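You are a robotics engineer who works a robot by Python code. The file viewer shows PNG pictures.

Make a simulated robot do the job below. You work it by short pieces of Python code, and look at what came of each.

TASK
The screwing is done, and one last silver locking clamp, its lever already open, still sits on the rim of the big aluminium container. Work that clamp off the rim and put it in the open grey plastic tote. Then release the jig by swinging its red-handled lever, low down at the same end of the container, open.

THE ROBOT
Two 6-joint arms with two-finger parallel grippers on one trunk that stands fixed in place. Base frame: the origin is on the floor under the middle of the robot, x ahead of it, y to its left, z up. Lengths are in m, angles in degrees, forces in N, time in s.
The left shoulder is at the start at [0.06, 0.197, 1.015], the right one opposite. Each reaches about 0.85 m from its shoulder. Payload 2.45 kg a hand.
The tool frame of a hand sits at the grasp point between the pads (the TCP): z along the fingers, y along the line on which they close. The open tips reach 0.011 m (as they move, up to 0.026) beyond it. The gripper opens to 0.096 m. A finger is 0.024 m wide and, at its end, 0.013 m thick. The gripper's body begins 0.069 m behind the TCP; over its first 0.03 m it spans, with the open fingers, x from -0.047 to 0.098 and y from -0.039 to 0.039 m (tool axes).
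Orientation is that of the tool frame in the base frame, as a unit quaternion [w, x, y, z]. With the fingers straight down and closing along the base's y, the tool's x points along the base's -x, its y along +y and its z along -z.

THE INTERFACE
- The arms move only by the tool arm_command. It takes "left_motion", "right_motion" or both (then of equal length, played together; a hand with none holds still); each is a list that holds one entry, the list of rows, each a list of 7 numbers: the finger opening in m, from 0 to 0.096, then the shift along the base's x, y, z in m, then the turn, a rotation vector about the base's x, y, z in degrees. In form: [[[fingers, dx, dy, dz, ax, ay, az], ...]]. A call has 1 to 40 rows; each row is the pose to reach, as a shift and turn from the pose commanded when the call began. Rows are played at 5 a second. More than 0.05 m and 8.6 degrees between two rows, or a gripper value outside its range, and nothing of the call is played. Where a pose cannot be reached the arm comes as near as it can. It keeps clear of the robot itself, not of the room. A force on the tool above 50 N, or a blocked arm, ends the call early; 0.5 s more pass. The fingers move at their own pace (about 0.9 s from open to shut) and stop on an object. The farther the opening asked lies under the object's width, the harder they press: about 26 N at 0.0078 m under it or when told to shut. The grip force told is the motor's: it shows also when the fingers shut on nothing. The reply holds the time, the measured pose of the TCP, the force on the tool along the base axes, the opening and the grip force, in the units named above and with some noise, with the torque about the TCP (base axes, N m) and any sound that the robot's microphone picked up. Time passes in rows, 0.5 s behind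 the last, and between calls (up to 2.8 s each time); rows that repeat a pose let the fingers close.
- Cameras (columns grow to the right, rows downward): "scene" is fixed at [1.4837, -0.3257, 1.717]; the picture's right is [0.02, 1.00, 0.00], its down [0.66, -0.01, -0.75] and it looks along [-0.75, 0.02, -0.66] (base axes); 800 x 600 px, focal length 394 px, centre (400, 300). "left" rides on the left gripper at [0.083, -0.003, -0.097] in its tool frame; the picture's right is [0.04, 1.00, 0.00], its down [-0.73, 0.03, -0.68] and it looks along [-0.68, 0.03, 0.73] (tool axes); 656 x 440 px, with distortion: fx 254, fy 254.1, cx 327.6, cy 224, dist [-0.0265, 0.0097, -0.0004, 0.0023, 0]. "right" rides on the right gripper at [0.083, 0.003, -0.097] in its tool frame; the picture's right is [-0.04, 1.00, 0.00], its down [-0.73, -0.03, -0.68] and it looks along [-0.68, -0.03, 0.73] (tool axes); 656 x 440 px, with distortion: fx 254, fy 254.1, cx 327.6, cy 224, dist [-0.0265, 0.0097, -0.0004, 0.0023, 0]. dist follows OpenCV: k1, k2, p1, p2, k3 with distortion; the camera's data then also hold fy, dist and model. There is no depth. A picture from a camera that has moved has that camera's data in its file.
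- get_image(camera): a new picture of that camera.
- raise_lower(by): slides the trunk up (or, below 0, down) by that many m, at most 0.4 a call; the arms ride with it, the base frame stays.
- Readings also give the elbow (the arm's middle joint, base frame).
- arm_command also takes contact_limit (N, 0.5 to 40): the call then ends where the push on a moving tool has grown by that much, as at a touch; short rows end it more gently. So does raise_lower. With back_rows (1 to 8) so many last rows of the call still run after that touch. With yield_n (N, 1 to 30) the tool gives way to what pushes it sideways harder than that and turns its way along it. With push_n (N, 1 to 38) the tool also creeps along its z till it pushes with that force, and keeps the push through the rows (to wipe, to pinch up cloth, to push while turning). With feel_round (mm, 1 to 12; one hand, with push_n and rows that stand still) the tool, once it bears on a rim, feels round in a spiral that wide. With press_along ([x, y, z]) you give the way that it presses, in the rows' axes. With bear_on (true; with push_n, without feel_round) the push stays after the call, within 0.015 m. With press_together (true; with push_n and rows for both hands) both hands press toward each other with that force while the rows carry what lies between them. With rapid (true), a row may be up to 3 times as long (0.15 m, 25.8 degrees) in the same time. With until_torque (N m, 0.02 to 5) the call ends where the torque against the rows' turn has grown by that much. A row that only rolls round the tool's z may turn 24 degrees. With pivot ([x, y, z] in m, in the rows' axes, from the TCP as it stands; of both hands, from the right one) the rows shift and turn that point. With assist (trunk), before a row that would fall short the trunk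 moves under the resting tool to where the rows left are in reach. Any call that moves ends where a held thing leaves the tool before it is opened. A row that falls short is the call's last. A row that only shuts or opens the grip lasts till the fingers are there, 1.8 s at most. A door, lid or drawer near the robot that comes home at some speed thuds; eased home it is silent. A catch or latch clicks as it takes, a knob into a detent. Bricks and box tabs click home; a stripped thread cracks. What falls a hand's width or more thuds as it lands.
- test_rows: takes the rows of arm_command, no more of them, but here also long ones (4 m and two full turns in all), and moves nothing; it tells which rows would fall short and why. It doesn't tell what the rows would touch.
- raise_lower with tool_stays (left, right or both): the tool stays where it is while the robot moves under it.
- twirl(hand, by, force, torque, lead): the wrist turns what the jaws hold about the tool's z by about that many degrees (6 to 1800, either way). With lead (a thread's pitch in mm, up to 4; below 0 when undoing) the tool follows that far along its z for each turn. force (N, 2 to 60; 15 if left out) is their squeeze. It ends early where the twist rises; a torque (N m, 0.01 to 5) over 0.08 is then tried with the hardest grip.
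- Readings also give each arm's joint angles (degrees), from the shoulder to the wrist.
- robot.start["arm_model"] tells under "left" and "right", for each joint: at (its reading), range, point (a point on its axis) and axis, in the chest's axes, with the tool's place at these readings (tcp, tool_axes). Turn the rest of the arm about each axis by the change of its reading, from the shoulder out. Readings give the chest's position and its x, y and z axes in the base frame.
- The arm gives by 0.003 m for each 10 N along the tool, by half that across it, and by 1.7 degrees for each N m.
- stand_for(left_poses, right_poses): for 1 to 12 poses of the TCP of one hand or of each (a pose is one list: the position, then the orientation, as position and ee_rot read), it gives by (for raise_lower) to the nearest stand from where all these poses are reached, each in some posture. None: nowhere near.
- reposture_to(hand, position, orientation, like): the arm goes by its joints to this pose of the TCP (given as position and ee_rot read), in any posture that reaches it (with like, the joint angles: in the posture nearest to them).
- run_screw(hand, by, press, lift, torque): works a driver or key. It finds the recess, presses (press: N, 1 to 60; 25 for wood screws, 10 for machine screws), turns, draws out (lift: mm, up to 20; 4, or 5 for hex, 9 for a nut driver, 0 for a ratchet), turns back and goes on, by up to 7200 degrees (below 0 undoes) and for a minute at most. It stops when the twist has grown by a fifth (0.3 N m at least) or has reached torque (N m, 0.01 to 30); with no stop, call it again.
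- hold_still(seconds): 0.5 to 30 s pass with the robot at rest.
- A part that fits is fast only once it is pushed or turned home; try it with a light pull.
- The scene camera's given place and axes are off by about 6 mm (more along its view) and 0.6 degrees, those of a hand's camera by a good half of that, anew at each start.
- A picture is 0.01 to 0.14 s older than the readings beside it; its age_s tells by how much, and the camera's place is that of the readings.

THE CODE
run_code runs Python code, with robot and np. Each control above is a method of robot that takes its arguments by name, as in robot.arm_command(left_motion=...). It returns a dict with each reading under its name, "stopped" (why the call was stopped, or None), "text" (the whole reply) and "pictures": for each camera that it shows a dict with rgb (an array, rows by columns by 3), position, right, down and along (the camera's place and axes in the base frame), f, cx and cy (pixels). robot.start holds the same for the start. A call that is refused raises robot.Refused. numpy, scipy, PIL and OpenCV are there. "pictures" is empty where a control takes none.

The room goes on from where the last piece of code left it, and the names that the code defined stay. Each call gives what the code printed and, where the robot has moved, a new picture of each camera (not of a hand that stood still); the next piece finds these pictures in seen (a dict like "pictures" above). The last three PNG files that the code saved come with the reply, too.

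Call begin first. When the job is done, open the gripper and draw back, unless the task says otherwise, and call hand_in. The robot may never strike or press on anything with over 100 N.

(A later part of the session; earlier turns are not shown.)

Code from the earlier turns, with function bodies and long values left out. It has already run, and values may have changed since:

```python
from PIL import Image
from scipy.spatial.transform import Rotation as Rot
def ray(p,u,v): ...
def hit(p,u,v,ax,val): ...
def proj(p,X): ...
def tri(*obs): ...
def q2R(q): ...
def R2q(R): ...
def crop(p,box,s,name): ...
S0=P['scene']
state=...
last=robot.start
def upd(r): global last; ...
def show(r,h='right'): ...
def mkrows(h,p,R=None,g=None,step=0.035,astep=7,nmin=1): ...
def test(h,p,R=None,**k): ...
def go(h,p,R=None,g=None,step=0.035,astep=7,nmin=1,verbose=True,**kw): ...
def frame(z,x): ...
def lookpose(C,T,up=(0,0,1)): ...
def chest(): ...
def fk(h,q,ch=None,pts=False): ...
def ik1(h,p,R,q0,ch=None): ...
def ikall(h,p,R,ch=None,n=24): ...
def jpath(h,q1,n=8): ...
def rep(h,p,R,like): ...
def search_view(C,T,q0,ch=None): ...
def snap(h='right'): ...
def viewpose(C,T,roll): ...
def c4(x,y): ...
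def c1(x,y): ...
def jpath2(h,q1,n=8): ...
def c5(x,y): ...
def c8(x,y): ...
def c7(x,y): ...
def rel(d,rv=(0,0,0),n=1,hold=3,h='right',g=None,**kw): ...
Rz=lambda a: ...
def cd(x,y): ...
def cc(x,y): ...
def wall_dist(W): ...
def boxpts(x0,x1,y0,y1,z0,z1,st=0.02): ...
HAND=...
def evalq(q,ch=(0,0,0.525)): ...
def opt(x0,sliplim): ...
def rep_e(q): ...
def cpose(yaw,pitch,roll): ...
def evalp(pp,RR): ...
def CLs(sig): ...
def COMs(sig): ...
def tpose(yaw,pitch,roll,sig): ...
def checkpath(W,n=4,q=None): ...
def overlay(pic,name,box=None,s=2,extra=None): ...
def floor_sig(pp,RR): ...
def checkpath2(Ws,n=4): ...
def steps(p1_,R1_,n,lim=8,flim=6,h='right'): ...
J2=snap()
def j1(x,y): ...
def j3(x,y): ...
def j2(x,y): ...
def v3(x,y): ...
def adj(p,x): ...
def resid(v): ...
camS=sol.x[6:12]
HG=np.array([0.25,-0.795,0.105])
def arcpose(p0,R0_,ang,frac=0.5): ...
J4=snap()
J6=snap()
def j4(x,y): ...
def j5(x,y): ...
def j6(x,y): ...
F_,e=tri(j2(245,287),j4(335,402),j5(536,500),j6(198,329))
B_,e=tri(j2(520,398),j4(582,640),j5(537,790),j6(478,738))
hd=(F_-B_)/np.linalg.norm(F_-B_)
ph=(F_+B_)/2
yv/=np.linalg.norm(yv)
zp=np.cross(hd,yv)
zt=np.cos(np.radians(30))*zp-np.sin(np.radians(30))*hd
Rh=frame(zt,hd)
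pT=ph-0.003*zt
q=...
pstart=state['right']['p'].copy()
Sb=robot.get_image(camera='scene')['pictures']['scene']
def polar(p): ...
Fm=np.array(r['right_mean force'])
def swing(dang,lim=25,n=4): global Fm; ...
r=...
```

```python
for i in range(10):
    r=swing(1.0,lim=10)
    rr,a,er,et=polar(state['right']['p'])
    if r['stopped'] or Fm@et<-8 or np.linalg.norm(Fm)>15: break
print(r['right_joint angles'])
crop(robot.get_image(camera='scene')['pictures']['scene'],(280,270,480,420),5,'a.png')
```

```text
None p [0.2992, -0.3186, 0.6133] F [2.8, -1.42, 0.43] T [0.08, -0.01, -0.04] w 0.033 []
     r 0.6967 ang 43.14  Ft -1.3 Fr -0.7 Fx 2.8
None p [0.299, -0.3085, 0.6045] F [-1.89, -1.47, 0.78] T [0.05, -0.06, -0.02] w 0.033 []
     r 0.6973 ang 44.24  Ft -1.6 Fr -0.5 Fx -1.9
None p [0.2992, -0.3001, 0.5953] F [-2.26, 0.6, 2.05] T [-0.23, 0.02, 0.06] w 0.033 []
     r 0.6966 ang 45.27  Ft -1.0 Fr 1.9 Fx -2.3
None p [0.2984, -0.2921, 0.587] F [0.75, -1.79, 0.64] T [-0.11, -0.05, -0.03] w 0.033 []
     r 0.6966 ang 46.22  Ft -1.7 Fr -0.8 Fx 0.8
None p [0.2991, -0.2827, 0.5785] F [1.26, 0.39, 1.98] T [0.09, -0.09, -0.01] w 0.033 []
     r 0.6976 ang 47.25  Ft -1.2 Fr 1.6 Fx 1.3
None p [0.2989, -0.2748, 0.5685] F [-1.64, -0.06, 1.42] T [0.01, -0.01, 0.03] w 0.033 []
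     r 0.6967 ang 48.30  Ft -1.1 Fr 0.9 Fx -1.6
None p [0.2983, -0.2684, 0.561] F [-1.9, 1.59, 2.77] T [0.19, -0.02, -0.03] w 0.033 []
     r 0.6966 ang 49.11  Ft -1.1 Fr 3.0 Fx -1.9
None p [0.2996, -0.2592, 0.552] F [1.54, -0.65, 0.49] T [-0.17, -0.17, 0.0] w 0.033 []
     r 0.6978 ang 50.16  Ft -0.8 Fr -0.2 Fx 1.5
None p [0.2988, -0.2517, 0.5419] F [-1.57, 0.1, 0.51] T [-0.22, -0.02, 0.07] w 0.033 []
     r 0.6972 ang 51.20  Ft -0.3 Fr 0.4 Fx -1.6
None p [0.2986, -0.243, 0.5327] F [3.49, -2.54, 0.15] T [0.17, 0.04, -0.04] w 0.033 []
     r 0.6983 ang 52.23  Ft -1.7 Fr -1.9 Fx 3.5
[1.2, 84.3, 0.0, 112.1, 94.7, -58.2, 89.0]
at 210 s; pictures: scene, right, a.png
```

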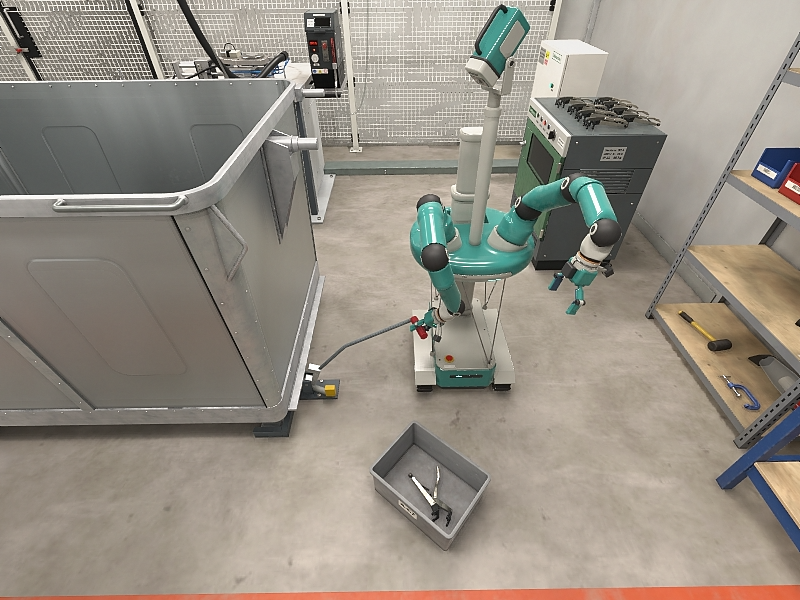

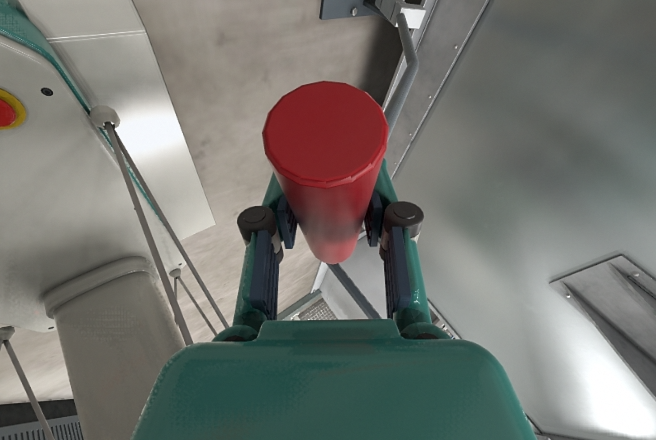

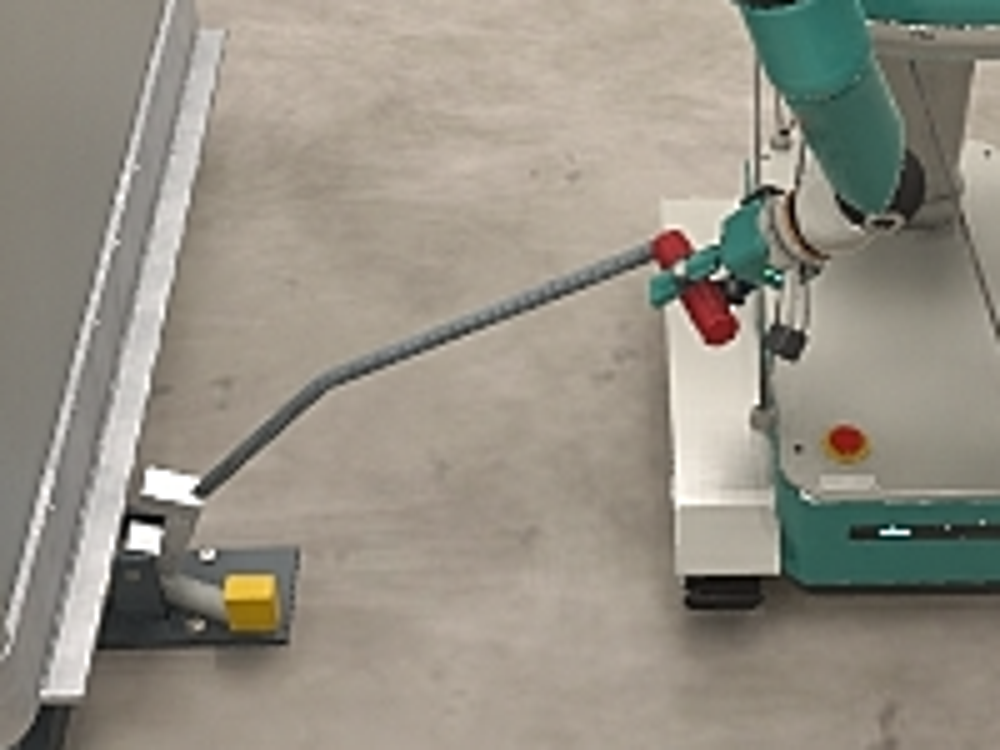

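```python
for i in range(9):
    r=swing(1.0,lim=9)
    rr,a,er,et=polar(state['right']['p'])
    if r['stopped'] or Fm@et<-7 or np.linalg.norm(Fm)>15: break
print(r['right_joint angles'])
crop(robot.get_image(camera='scene')['pictures']['scene'],(280,270,480,420),5,'a.png')
```

```text
None p [0.2971, -0.2365, 0.5225] F [2.51, 0.85, 1.53] T [0.12, 0.0, -0.03] w 0.033 []
     r 0.6973 ang 53.22  Ft -0.7 Fr 1.6 Fx 2.5
None p [0.2982, -0.2284, 0.5132] F [-1.6, 1.53, 1.35] T [-0.13, -0.04, -0.01] w 0.033 []
     r 0.6983 ang 54.23  Ft -0.2 Fr 2.0 Fx -1.6
None p [0.2984, -0.2207, 0.5031] F [-2.94, 0.28, 0.75] T [-0.26, -0.11, 0.02] w 0.033 []
     r 0.6988 ang 55.27  Ft -0.5 Fr 0.7 Fx -2.9
None p [0.2995, -0.2134, 0.4934] F [-2.5, -2.1, 0.05] T [-0.32, -0.04, 0.05] w 0.033 []
     r 0.6994 ang 56.26  Ft -1.2 Fr -1.7 Fx -2.5
None p [0.2991, -0.2085, 0.4844] F [0.57, 1.81, 2.1] T [0.07, 0.05, -0.05] w 0.033 []
     r 0.6985 ang 57.10  Ft -0.8 Fr 2.7 Fx 0.6
None p [0.2976, -0.2007, 0.4733] F [-0.98, 0.81, 1.84] T [-0.18, -0.01, 0.05] w 0.033 []
     r 0.6992 ang 58.21  Ft -1.1 Fr 1.7 Fx -1.0
None p [0.2981, -0.1941, 0.4628] F [2.57, -0.89, 0.78] T [0.08, -0.04, -0.01] w 0.033 []
     r 0.6994 ang 59.23  Ft -1.1 Fr -0.4 Fx 2.6
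None p [0.2983, -0.1893, 0.4518] F [1.72, 3.3, 3.31] T [-0.22, 0.0, -0.02] w 0.033 []
     r 0.6980 ang 60.21  Ft -1.2 Fr 4.5 Fx 1.7
None p [0.2993, -0.1827, 0.441] F [3.34, 0.37, 0.82] T [-0.12, 0.05, -0.05] w 0.033 []
     r 0.6984 ang 61.24  Ft -0.5 Fr 0.7 Fx 3.3
[-6.9, 107.8, 0.0, 82.3, 107.5, -66.3, 83.1]
at 223 s; pictures: scene, right, a.png
```

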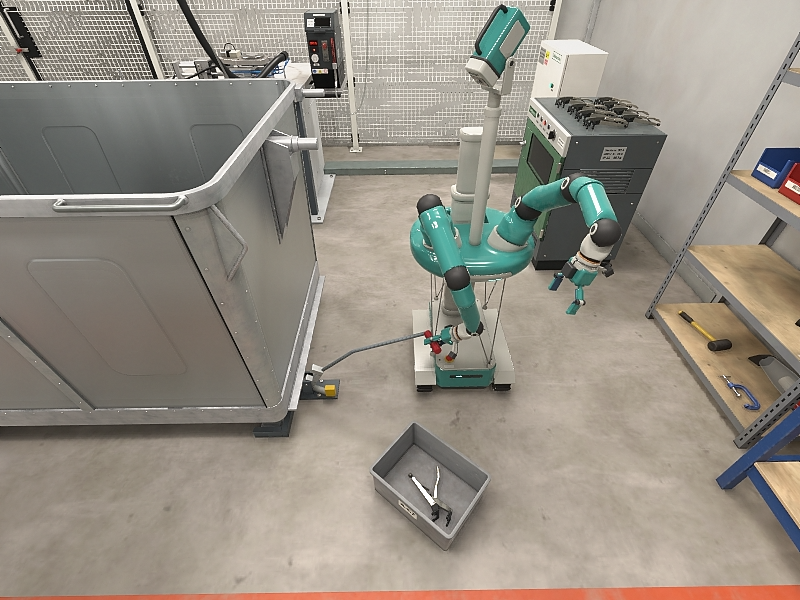

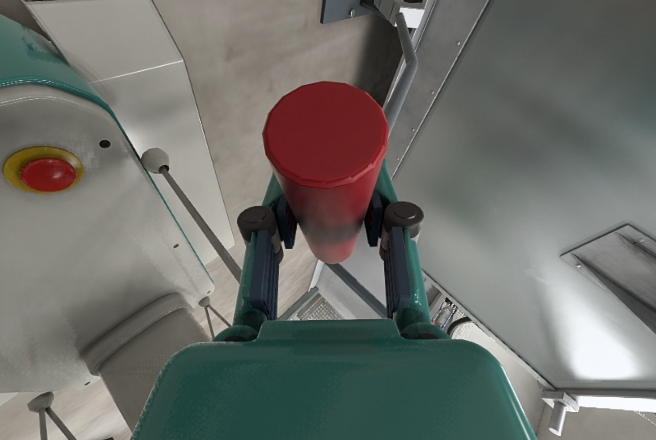

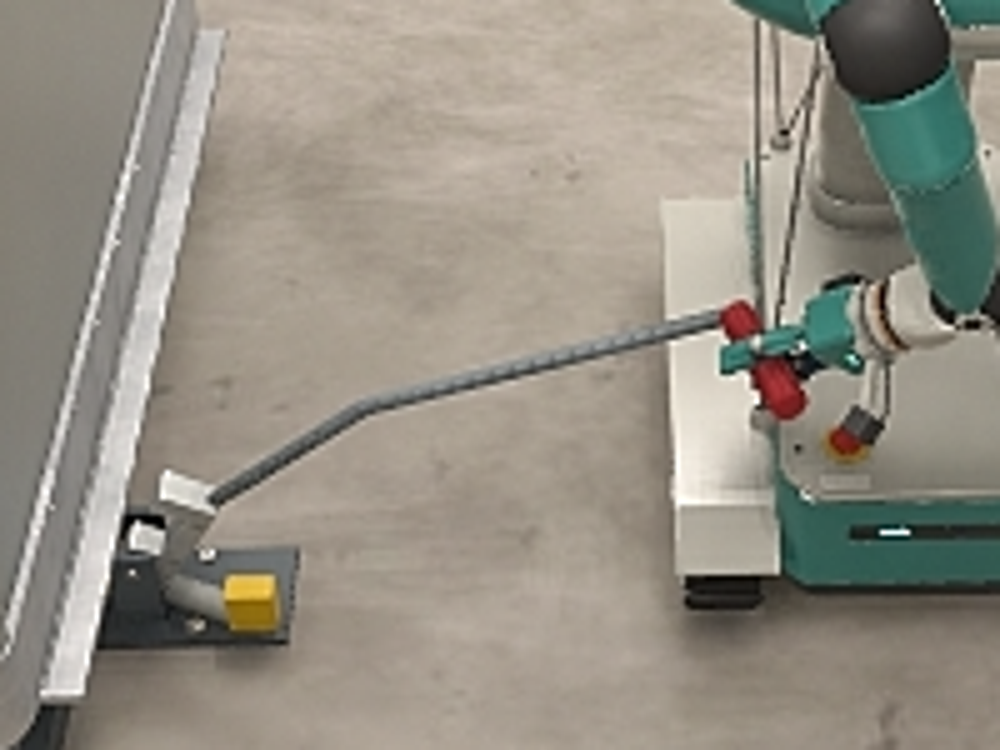

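```python
K1=snap()
print('estop',tri((J6,80,53),(K1,48,175),(J4,101,88),(J2,97,168)))
print('strut foot',tri((J6,133,61),(K1,153,158),(J4,148,92),(J2,140,163)))
print('rear strut foot',tri((J6,106,189),(K1,205,302),(J4,119,206)))
Sa=adj(S0,camS)
for z in (0.15,0.18,0.2,0.23): print(z,'track cover front',hit(Sa,415,371,2,z),hit(Sa,435.5,371,2,z),'body front',hit(Sa,442,370,2,z))
print('track cover edge', tri((K1,157,57),(J6,150,8)))
crop(K1,(0,0,330,330),3,'a.png');crop(J4,(0,0,260,260),4,'b.png')
p0=state['right']['p'];R0_=state['right']['R']
Bt=R0_.inv().apply(Rot.from_rotvec([-np.radians(30.8),0,0]).apply(B_-HG)+HG-p0);print(Bt)
for d in (0,4,8,12,16,20):
    pp,RR=arcpose(p0,R0_,d,1.0);W=pp+RR.apply(HAND)
    print(d,pp.round(3),'rear',(pp+RR.apply(Bt)).round(3),'hand min',W.min(0).round(3),'lowest',W[W[:,2].argmin()].round(3))
```

```text
estop (array([ 0.2066, -0.0829,  0.2142]), [0.0008, 0.0029, 0.0019, 0.0022])
strut foot (array([ 0.1736, -0.1644,  0.2086]), [0.0009, 0.0005, 0.0025, 0.0022])
rear strut foot (array([ 0.0894, -0.0761,  0.4221]), [0.0423, 0.0739, 0.0335])
0.15 track cover front [ 0.2265 -0.2481  0.15  ] [ 0.2292 -0.1453  0.15  ] body front [ 0.2237 -0.1122  0.15  ]
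0.18 track cover front [ 0.2505 -0.2496  0.18  ] [ 0.2531 -0.1488  0.18  ] body front [ 0.2477 -0.1162  0.18  ]
0.2 track cover front [ 0.2664 -0.2505  0.2   ] [ 0.269  -0.1511  0.2   ] body front [ 0.2637 -0.1189  0.2   ]
0.23 track cover front [ 0.2904 -0.252   0.23  ] [ 0.2929 -0.1545  0.23  ] body front [ 0.2877 -0.123   0.23  ]
track cover edge (array([ 0.2304, -0.2325,  0.1294]), [0.0023, 0.0023])
[-0.0526  0.0043  0.0369]
0 [ 0.299 -0.183  0.441] rear [ 0.242 -0.211  0.437] hand min [ 0.26  -0.226  0.396] lowest [ 0.297 -0.179  0.396]
4 [ 0.299 -0.161  0.397] rear [ 0.242 -0.189  0.395] hand min [ 0.26  -0.204  0.352] lowest [ 0.297 -0.16   0.352]
8 [ 0.299 -0.142  0.353] rear [ 0.242 -0.171  0.352] hand min [ 0.26  -0.184  0.307] lowest [ 0.297 -0.144  0.307]
12 [ 0.299 -0.126  0.306] rear [ 0.242 -0.155  0.308] hand min [ 0.26  -0.168  0.261] lowest [ 0.304 -0.091  0.261]
16 [ 0.299 -0.114  0.259] rear [ 0.242 -0.142  0.263] hand min [ 0.26  -0.154  0.212] lowest [ 0.304 -0.082  0.212]
20 [ 0.299 -0.105  0.211] rear [ 0.242 -0.133  0.217] hand min [ 0.26  -0.144  0.162] lowest [ 0.304 -0.076  0.162]
at 223 s; pictures: a.png, b.png
```

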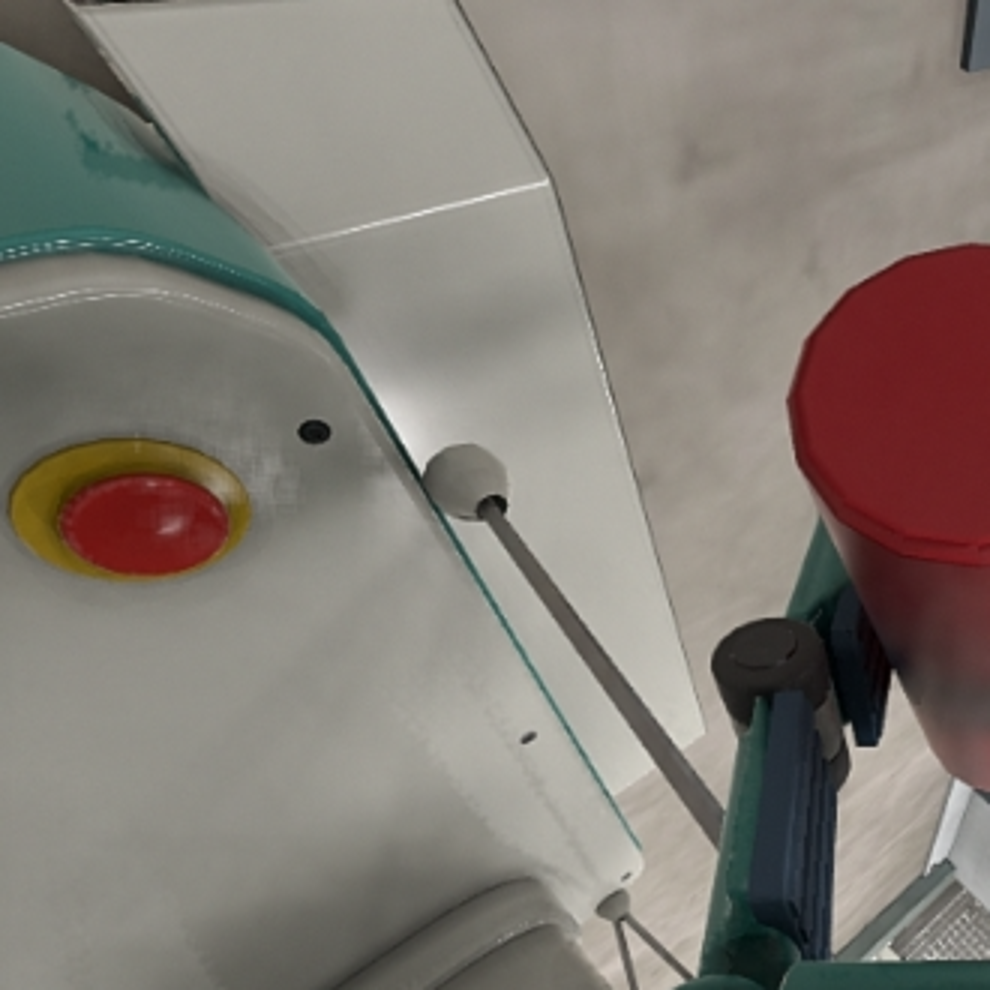

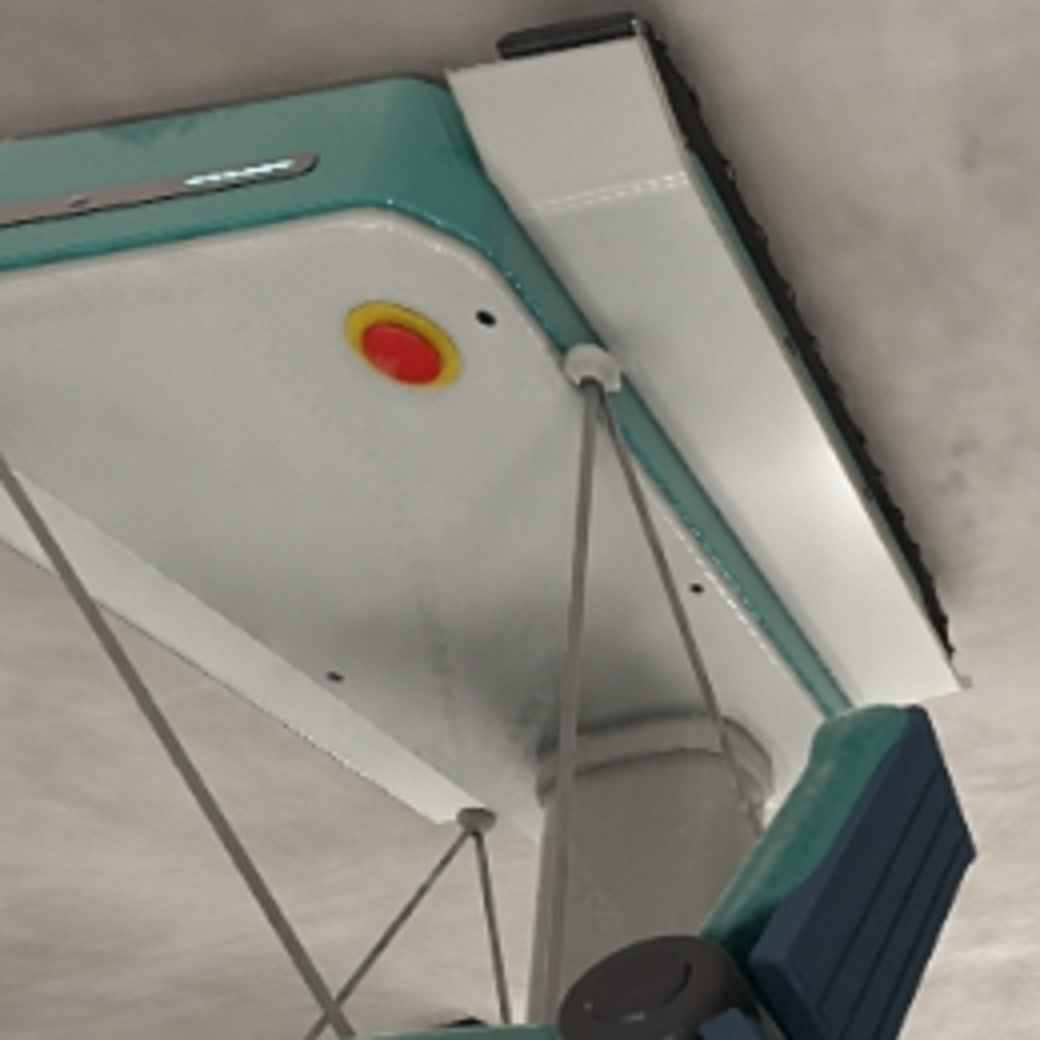

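```python
for cz in (0.97,0.85,0.8):
    q=last['right_joint angles']
    for d in (0,5,10,14):
        pp,RR=arcpose(p0,R0_,d,1.0);q,e=ik1('right',pp,RR,q,(0,0,cz));pts=fk('right',q,(0,0,cz),pts=True)[2]
        print(cz,d,q.round(0),round(e,4),'wr',pts[5].round(2),'el',pts[3].round(2))
r=rel((0,0,0),hold=6,g=0.05)
Image.fromarray(snap()['rgb']).save('a.png')
r=robot.raise_lower(by=-0.13,tool_stays='right',contact_limit=12);upd(r);show(r);print(r['chest position'])
```

```text
0.97 0 [ -7. 109.   0.  81. 107. -67.  82.] 0.0 wr [ 0.35 -0.02  0.58] el [ 0.36 -0.12  0.85]
0.97 5 [ -8. 118.   0.  67. 110. -69.  78.] 0.0207 wr [0.35 0.   0.54] el [ 0.34 -0.1   0.81]
0.97 10 [ -7. 118.   0.  68. 107. -63.  81.] 0.0753 wr [ 0.34 -0.    0.54] el [ 0.34 -0.1   0.81]
0.97 14 [ -5. 118.   0.  68. 104. -58.  83.] 0.1195 wr [ 0.34 -0.01  0.53] el [ 0.34 -0.11  0.8 ]
0.85 0 [-14.  89.   0. 105. 113. -64.  86.] 0.0 wr [ 0.35 -0.02  0.58] el [ 0.38 -0.11  0.85]
0.85 5 [-17. 102.   0.  88. 118. -70.  83.] 0.0 wr [0.35 0.02 0.51] el [ 0.37 -0.08  0.78]
0.85 10 [-18. 117.   0.  65. 121. -79.  77.] 0.0 wr [0.35 0.05 0.44] el [ 0.33 -0.05  0.71]
0.85 14 [-17. 118.   0.  65. 119. -73.  79.] 0.041 wr [0.35 0.05 0.43] el [ 0.33 -0.06  0.7 ]
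0.8 0 [-17.  81.   0. 112. 117. -63.  85.] 0.0 wr [ 0.35 -0.02  0.58] el [ 0.38 -0.11  0.85]
0.8 5 [-20.  94.   0.  97. 120. -69.  84.] 0.0 wr [0.35 0.02 0.51] el [ 0.37 -0.07  0.78]
0.8 10 [-21. 108.   0.  78. 123. -76.  80.] 0.0 wr [0.35 0.05 0.44] el [ 0.35 -0.05  0.71]
0.8 14 [-20. 118.   0.  63. 124. -81.  77.] 0.0098 wr [0.35 0.07 0.39] el [ 0.32 -0.04  0.66]
None p [0.2979, -0.1823, 0.4405] F [0.5, 0.1, 0.35] T [-0.02, 0.0, -0.02] w 0.0496 []
stopped: None | t 233.4
   position [0.2988, -0.1823, 0.4418];   ee_rot [0.399, 0.903, 0.052, -0.149];   force [0.3, 0.5, -0.4];   torque [0.01, 0.0, -0.01];   gripper_width 0.0496;   gripper_force 0.0;   joint angles [-15.2, 87.2, 0.0, 107.3, 113.6, -63.3, 86.6];   elbow [0.3856, -0.1052, 0.8549];
[0.0, -0.001, 0.8416]
at 233 s; pictures: scene, right, left, a.png
```

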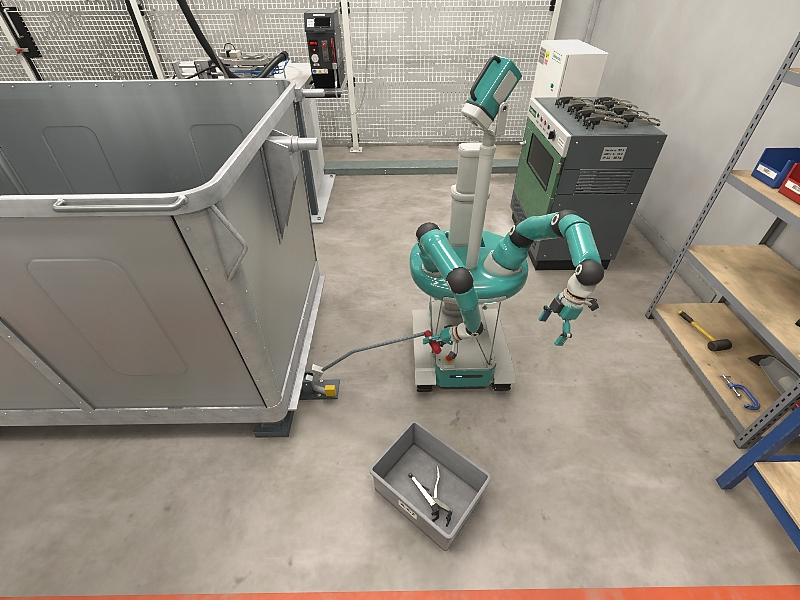

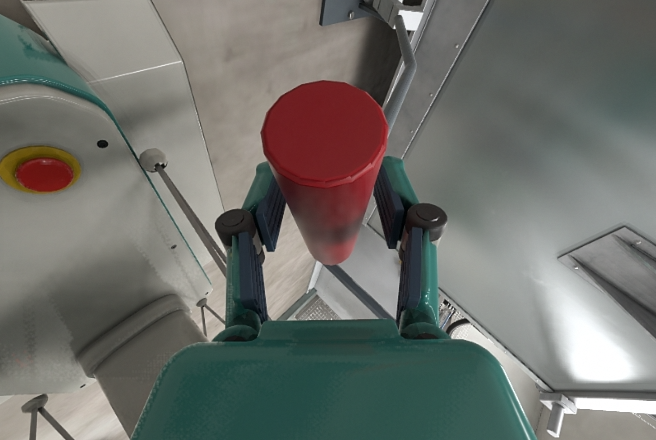

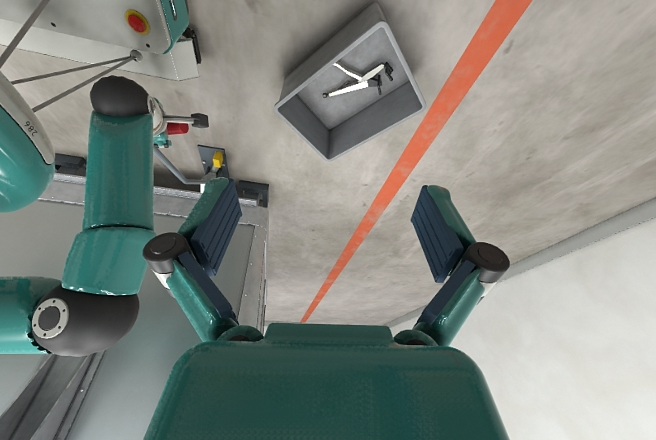

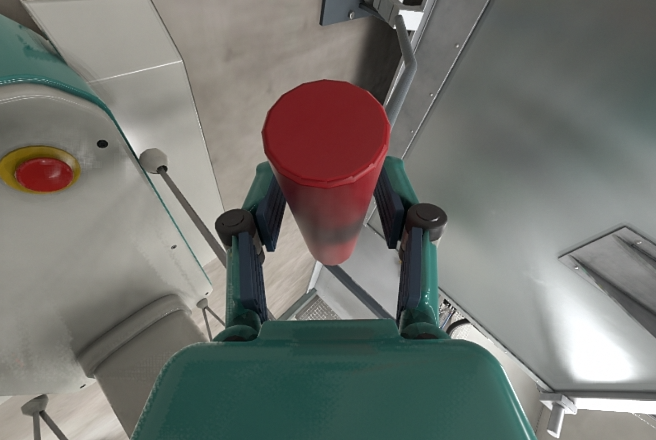

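```python
hn=Rot.from_rotvec([-np.radians(30.8),0,0]).apply(hd)
Rn=Rot.from_rotvec(hn*np.radians(25))*state['right']['R']
p0=state['right']['p'].copy();q=last['right_joint angles']
for d in (0,5,10,14):
    pp,RR=arcpose(p0,Rn,d,1.0);q,e=ik1('right',pp,RR,q);pts=fk('right',q,pts=True)[2];W=pp+RR.apply(HAND)
    print(d,q.round(0),round(e,4),'wr',pts[5].round(2),'el',pts[3].round(2),'min',W.min(0).round(3))
r=rel((0,0,0),hn*25,n=12,hold=2,contact_limit=8)
if not r['stopped']:
    r=rel((0,0,0),hold=6,g=0.0);Fm=np.array(r['right_mean force'])
    for i in range(6):
        r=swing(1.0,lim=9)
        rr,a,er,et=polar(state['right']['p'])
        if r['stopped'] or Fm@et<-7 or np.linalg.norm(Fm)>15: break
print(r['right_joint angles'])
crop(robot.get_image(camera='scene')['pictures']['scene'],(280,270,480,420),5,'a.png')
```

```text
0 [ -6.  76.   0. 115. 112. -45.  68.] 0.0 wr [ 0.37 -0.09  0.63] el [ 0.39 -0.18  0.9 ] min [ 0.264 -0.229  0.403]
5 [ -9.  89.   0. 102. 115. -49.  69.] 0.0 wr [ 0.37 -0.04  0.56] el [ 0.39 -0.14  0.83] min [ 0.264 -0.2    0.347]
10 [-11. 102.   0.  86. 119. -55.  67.] 0.0 wr [ 0.37 -0.01  0.5 ] el [ 0.37 -0.1   0.77] min [ 0.264 -0.177  0.288]
14 [-12. 113.   0.  68. 123. -62.  63.] 0.0 wr [0.37 0.02 0.44] el [ 0.35 -0.08  0.71] min [ 0.264 -0.163  0.241]
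None p [0.2984, -0.1819, 0.4413] F [0.19, -0.06, -0.69] T [0.04, -0.01, 0.0] w 0.0496 []
None p [0.297, -0.1814, 0.4382] F [-1.39, 2.24, -0.05] T [0.21, 0.0, -0.08] w 0.0327 []
None p [0.297, -0.1761, 0.4297] F [1.56, 0.51, 1.26] T [-0.04, -0.06, -0.04] w 0.0327 []
     r 0.6989 ang 62.32  Ft -0.9 Fr 1.0 Fx 1.6
None p [0.2974, -0.1691, 0.4182] F [-3.02, 1.83, 0.89] T [0.07, 0.12, -0.09] w 0.0327 []
     r 0.6999 ang 63.42  Ft 0.0 Fr 2.0 Fx -3.0
None p [0.298, -0.165, 0.4079] F [-2.17, 2.27, 1.53] T [-0.12, 0.01, 0.0] w 0.0327 []
     r 0.6990 ang 64.32  Ft -0.4 Fr 2.7 Fx -2.2
None p [0.2966, -0.1601, 0.3984] F [-1.42, 0.61, 0.55] T [0.03, 0.11, -0.07] w 0.0327 []
     r 0.6994 ang 65.20  Ft -0.2 Fr 0.8 Fx -1.4
None p [0.2979, -0.1546, 0.3861] F [-1.98, -2.64, 0.0] T [0.0, -0.06, 0.0] w 0.0327 []
     r 0.6994 ang 66.30  Ft -1.1 Fr -2.4 Fx -2.0
None p [0.2972, -0.1497, 0.3741] F [1.93, -0.45, 0.09] T [-0.21, 0.05, 0.0] w 0.0327 []
     r 0.6992 ang 67.36  Ft -0.3 Fr -0.4 Fx 1.9
[-9.7, 91.2, 0.0, 99.8, 116.1, -50.2, 69.7]
at 247 s; pictures: scene, right, a.png
```

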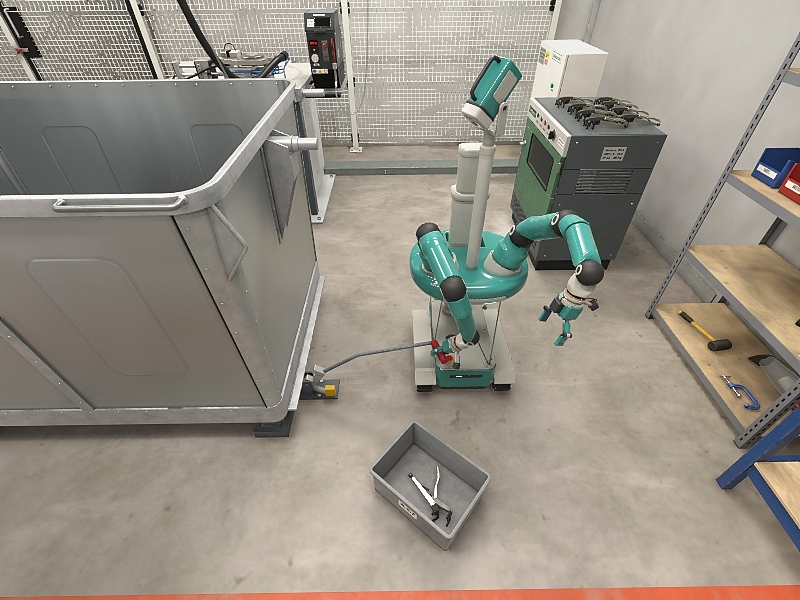

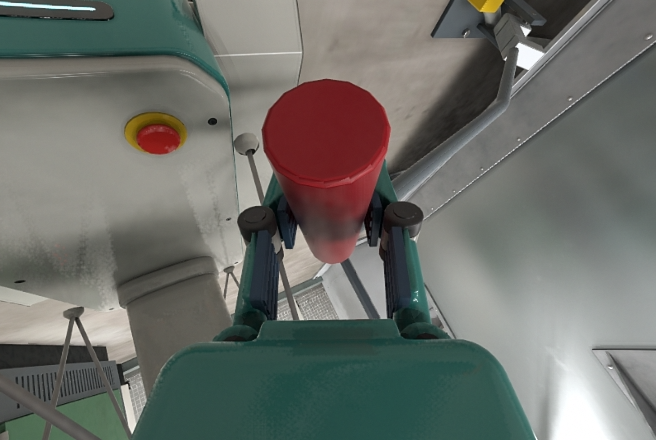

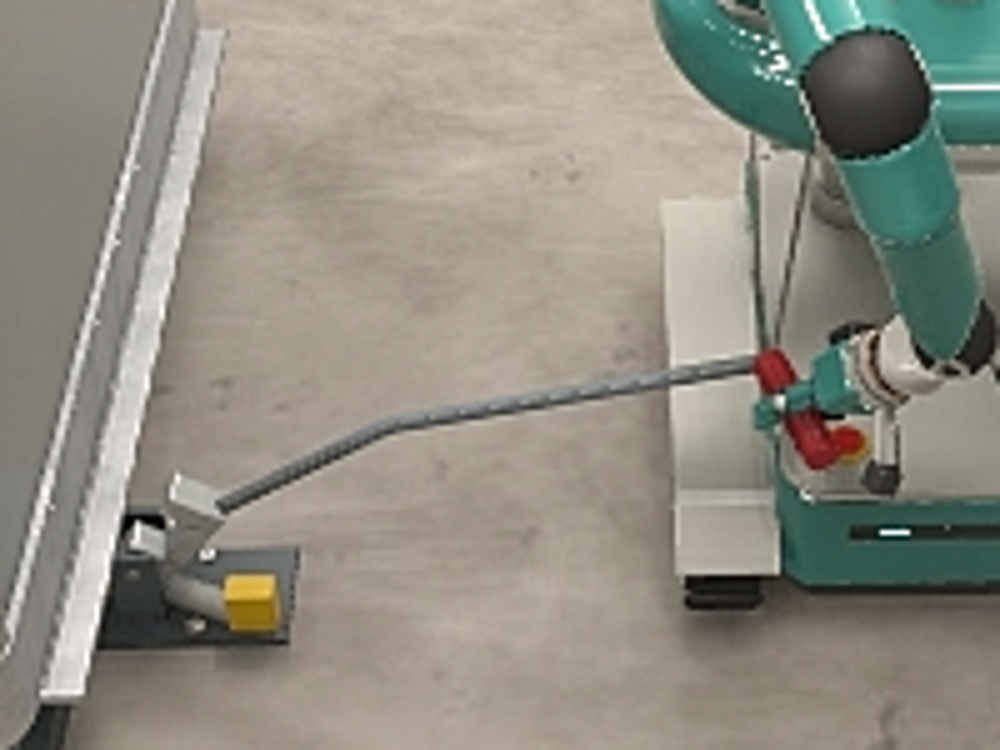

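```python
for i in range(8):
    r=swing(1.0,lim=9)
    rr,a,er,et=polar(state['right']['p'])
    if r['stopped'] or Fm@et<-6 or np.linalg.norm(Fm)>15 or a>74.8: break
print(r['right_joint angles'])
crop(robot.get_image(camera='scene')['pictures']['scene'],(280,270,480,420),5,'a.png')
```

```text
None p [0.2975, -0.1446, 0.3637] F [0.19, 5.35, 1.74] T [-0.27, 0.0, -0.02] w 0.0327 []
     r 0.7000 ang 68.31  Ft 0.4 Fr 5.6 Fx 0.2
None p [0.2977, -0.1384, 0.3526] F [0.26, 0.82, 1.07] T [0.0, -0.05, -0.08] w 0.0327 []
     r 0.7017 ang 69.34  Ft -0.7 Fr 1.1 Fx 0.3
None p [0.2973, -0.135, 0.3403] F [-0.59, -0.27, 0.35] T [-0.11, 0.01, -0.04] w 0.0327 []
     r 0.7007 ang 70.38  Ft -0.4 Fr -0.1 Fx -0.6
stopped in row 6 (right hand): the force on the tool changed by as much as was asked; the commanded pose now lies on the row's line, as far along as the tool got p [0.2979, -0.1314, 0.3309] F [1.66, -3.49, 6.96] T [-0.24, 0.01, 0.05] w 0.0327 []
     r 0.7010 ang 71.20  Ft -7.7 Fr -1.1 Fx 1.7
[-11.4, 101.3, 0.0, 86.7, 119.7, -55.0, 67.6]
at 253 s; pictures: scene, right, a.png
```

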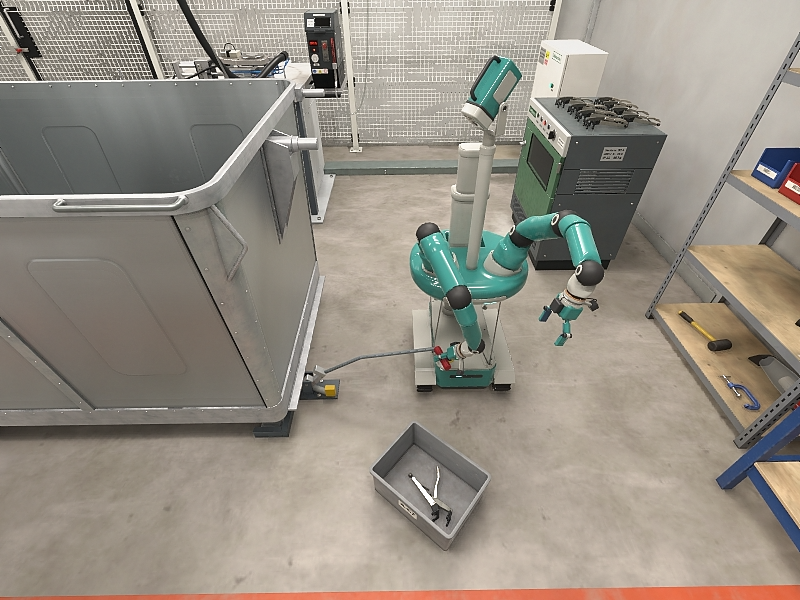

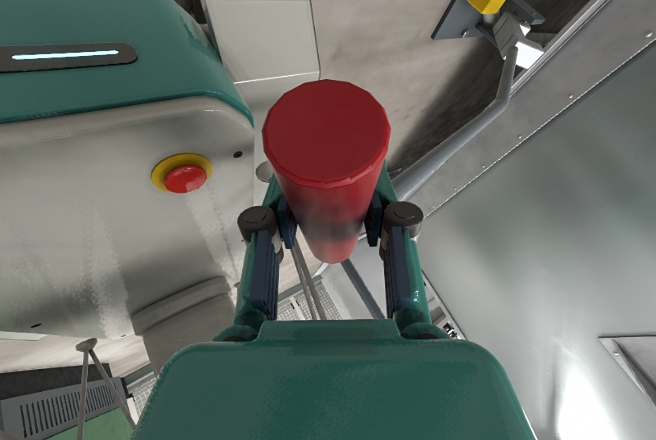

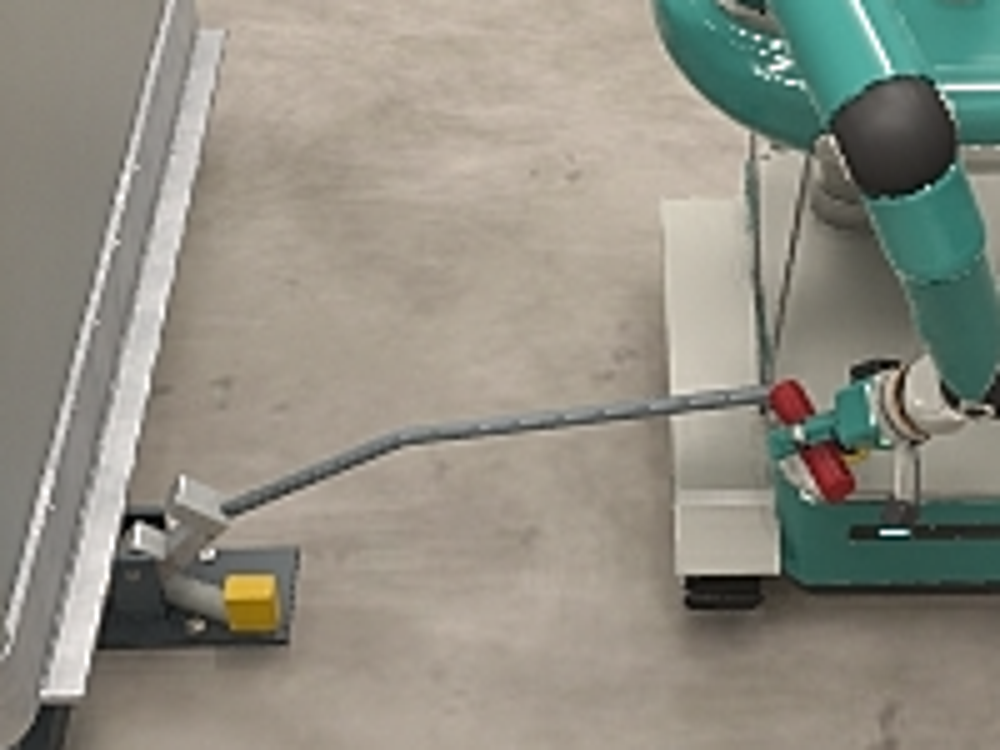

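```python
rr,a,er,et=polar(state['right']['p'])
r=rel(-0.0012*et,hold=3)
r=rel((0,0,0),hold=6,g=0.07)
zt=state['right']['R'].apply([0,0,1]);print(zt)
r=go('right',state['right']['p']-0.085*zt,step=0.01,contact_limit=5)
Image.fromarray(snap()['rgb']).save('b.png')
if not r['stopped']:
    pe=state['right']['p']+[0.14,-0.03,0.14]
    t=test('right',pe)
    if 'short' not in t['text']: go('right',pe,g=0.096,step=0.02)
robot.hold_still(seconds=3)
Se=robot.get_image(camera='scene')['pictures']['scene']
crop(Se,(280,270,520,570),4,'a.png')
```

```text
None p [0.2979, -0.1314, 0.3309] F [-0.49, -0.1, 0.0] T [0.19, 0.01, -0.13] w 0.0327 []
None p [0.2981, -0.1314, 0.3312] F [-0.17, -0.27, -0.1] T [0.0, 0.03, 0.0] w 0.0704 []
[-0.3298 -0.5695 -0.753 ]
stopped: None | t 259.8
   position [0.3242, -0.0835, 0.3958];   ee_rot [0.284, 0.931, 0.098, -0.207];   force [0.9, -1.0, 0.7];   torque [-0.04, 0.0, 0.01];   gripper_width 0.0704;   gripper_force 0.1;   joint angles [-21.0, 93.9, 0.0, 87.3, 133.1, -58.4, 60.5];   elbow [0.3717, -0.0662, 0.8306];
every row is in reach
stopped: None | t 262.5
   position [0.4663, -0.1174, 0.534];   ee_rot [0.284, 0.931, 0.098, -0.208];   force [0.0, -1.0, 0.5];   torque [0.0, -0.02, -0.02];   gripper_width 0.0961;   gripper_force 0.0;   joint angles [-17.0, 78.2, 0.0, 73.7, 137.7, -78.8, 37.8];   elbow [0.3783, -0.1144, 0.9061];
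at 266 s; pictures: scene, right, b.png, a.png
```

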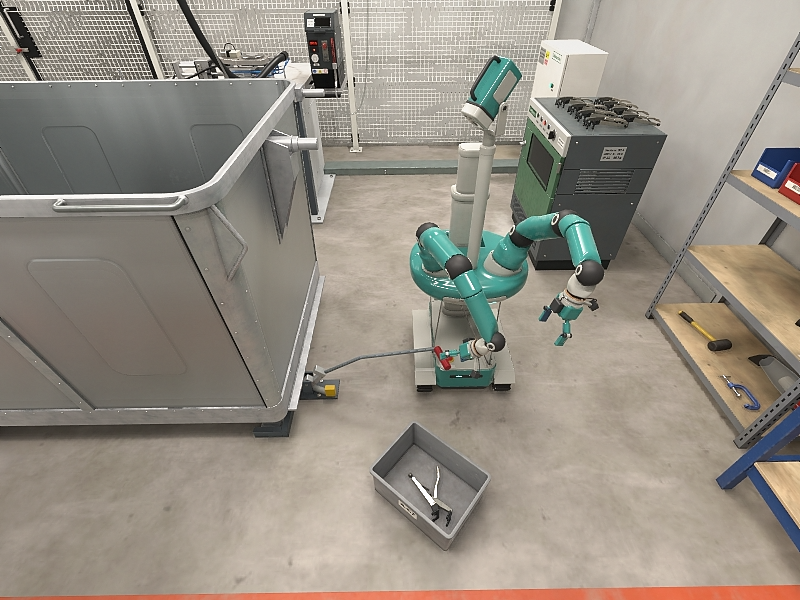

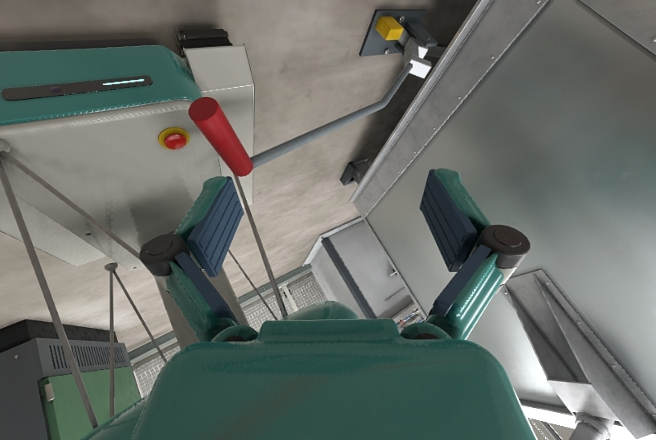

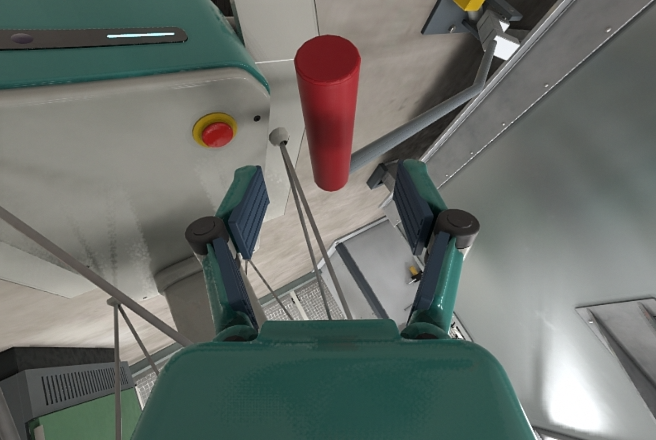

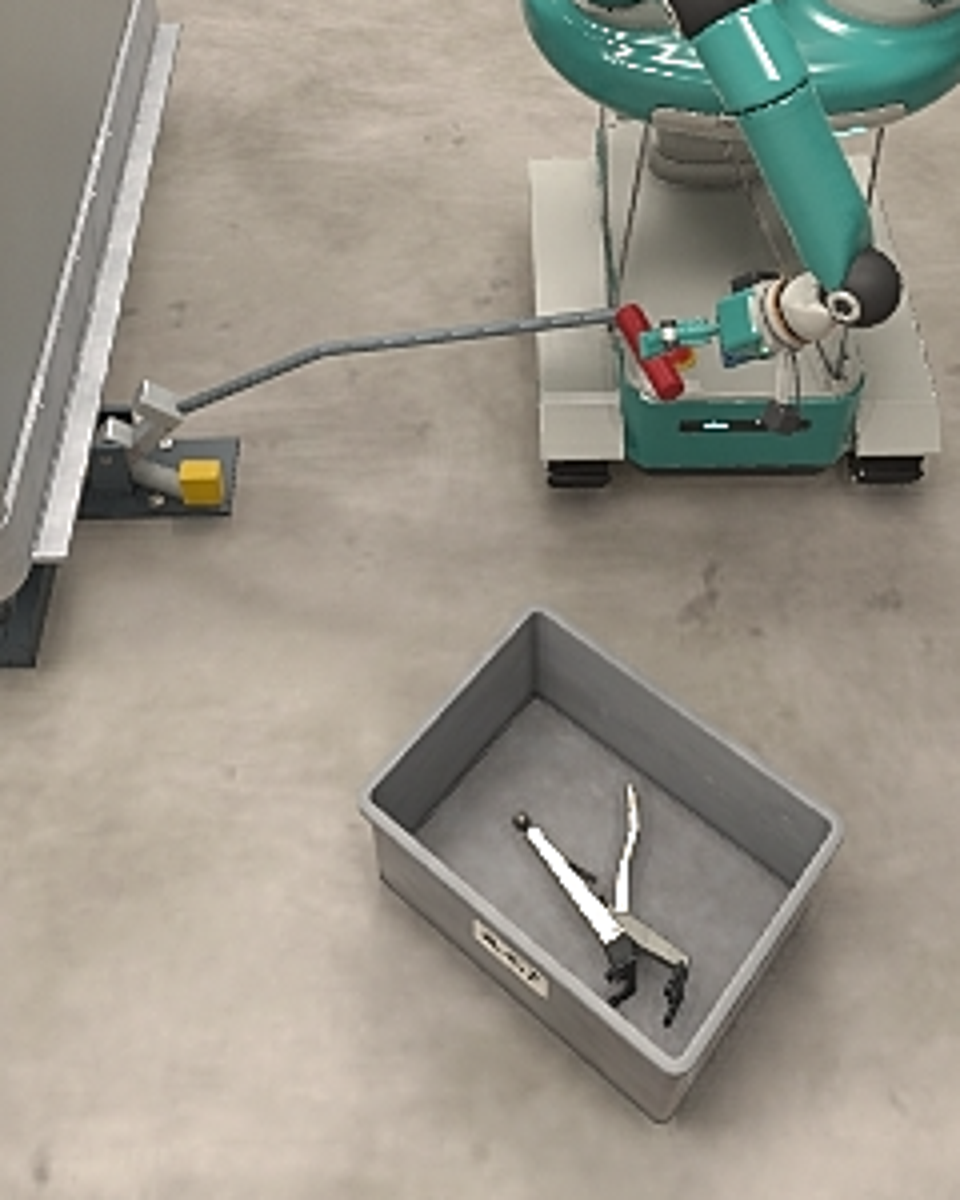

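```python
r=robot.raise_lower(by=0.18);upd(r);show(r)
robot.hold_still(seconds=2)
Sf=robot.get_image(camera='scene')['pictures']['scene']
d=np.abs(Sf['rgb'].astype(int)-S0['rgb'].astype(int)).max(2)
Image.fromarray(np.clip(d*3,0,255).astype('uint8')).save('a.png')
```

```text
stopped: None | t 268.3
   position [0.4669, -0.1162, 0.7145];   ee_rot [0.284, 0.931, 0.097, -0.208];   force [-0.3, -0.6, -0.7];   torque [-0.03, 0.0, -0.02];   gripper_width 0.0961;   gripper_force 0.0;   joint angles [-17.0, 78.2, 0.0, 73.6, 137.7, -78.9, 37.8];   elbow [0.3783, -0.1172, 1.0861];
at 270 s; pictures: scene, right, left, a.png
```

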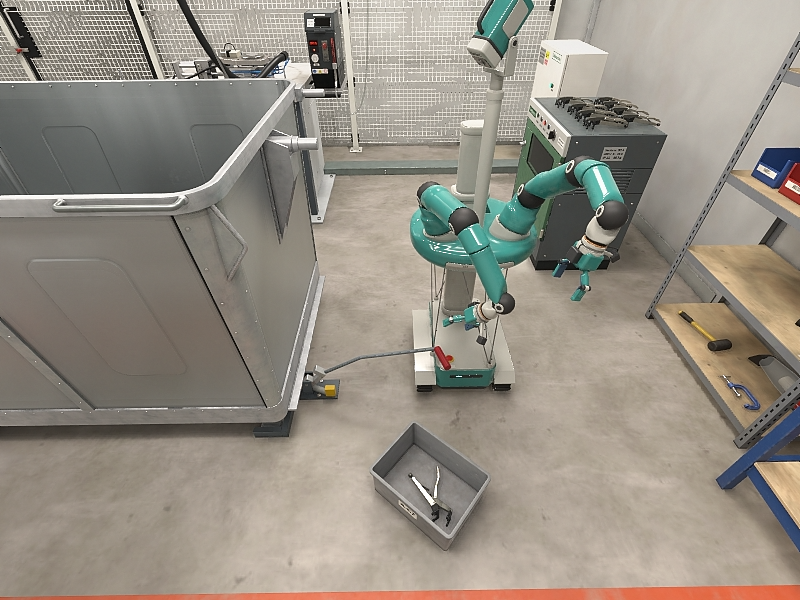

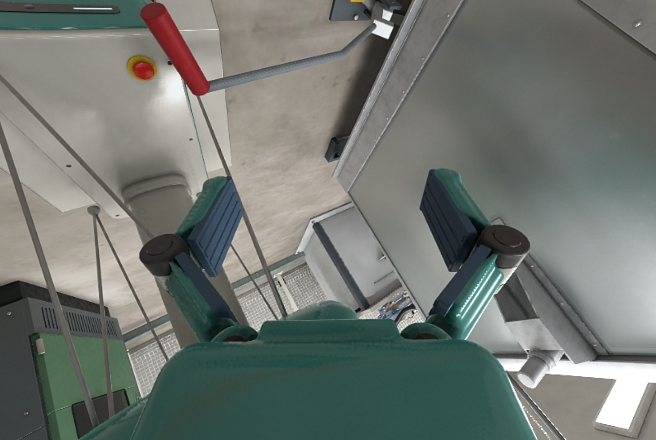

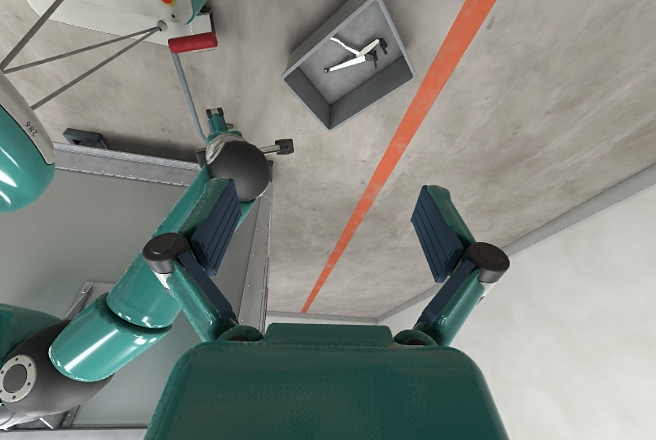

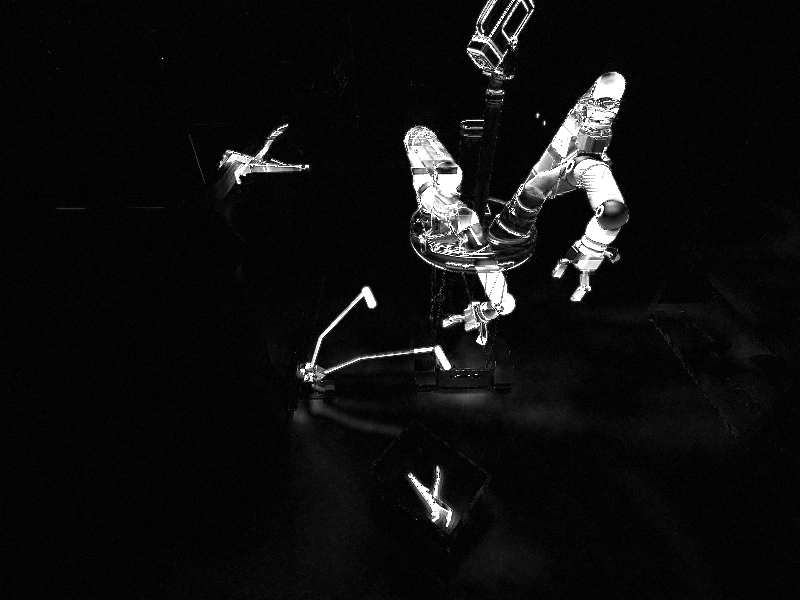

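```python
ims=[Image.fromarray(x['rgb']).crop((520,95,570,150)).resize((400,440),Image.BICUBIC) for x in (S0,Sb,Sf)]
o=Image.new('RGB',(1200,440))
for i,m in enumerate(ims): o.paste(m,(400*i,0))
o.save('a.png')
```

```text
at 270 s; pictures: a.png
```

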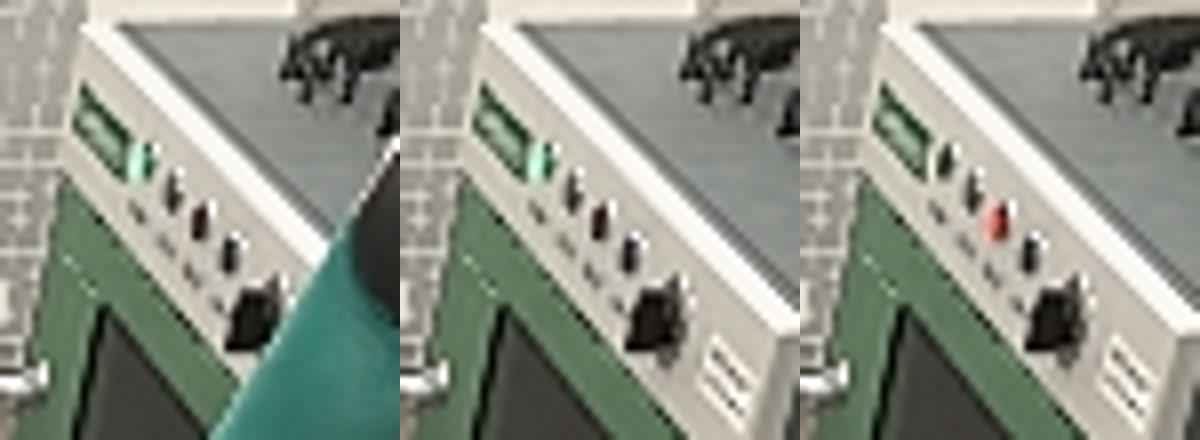

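Request:
hand_in()

```text
Handed in.
```

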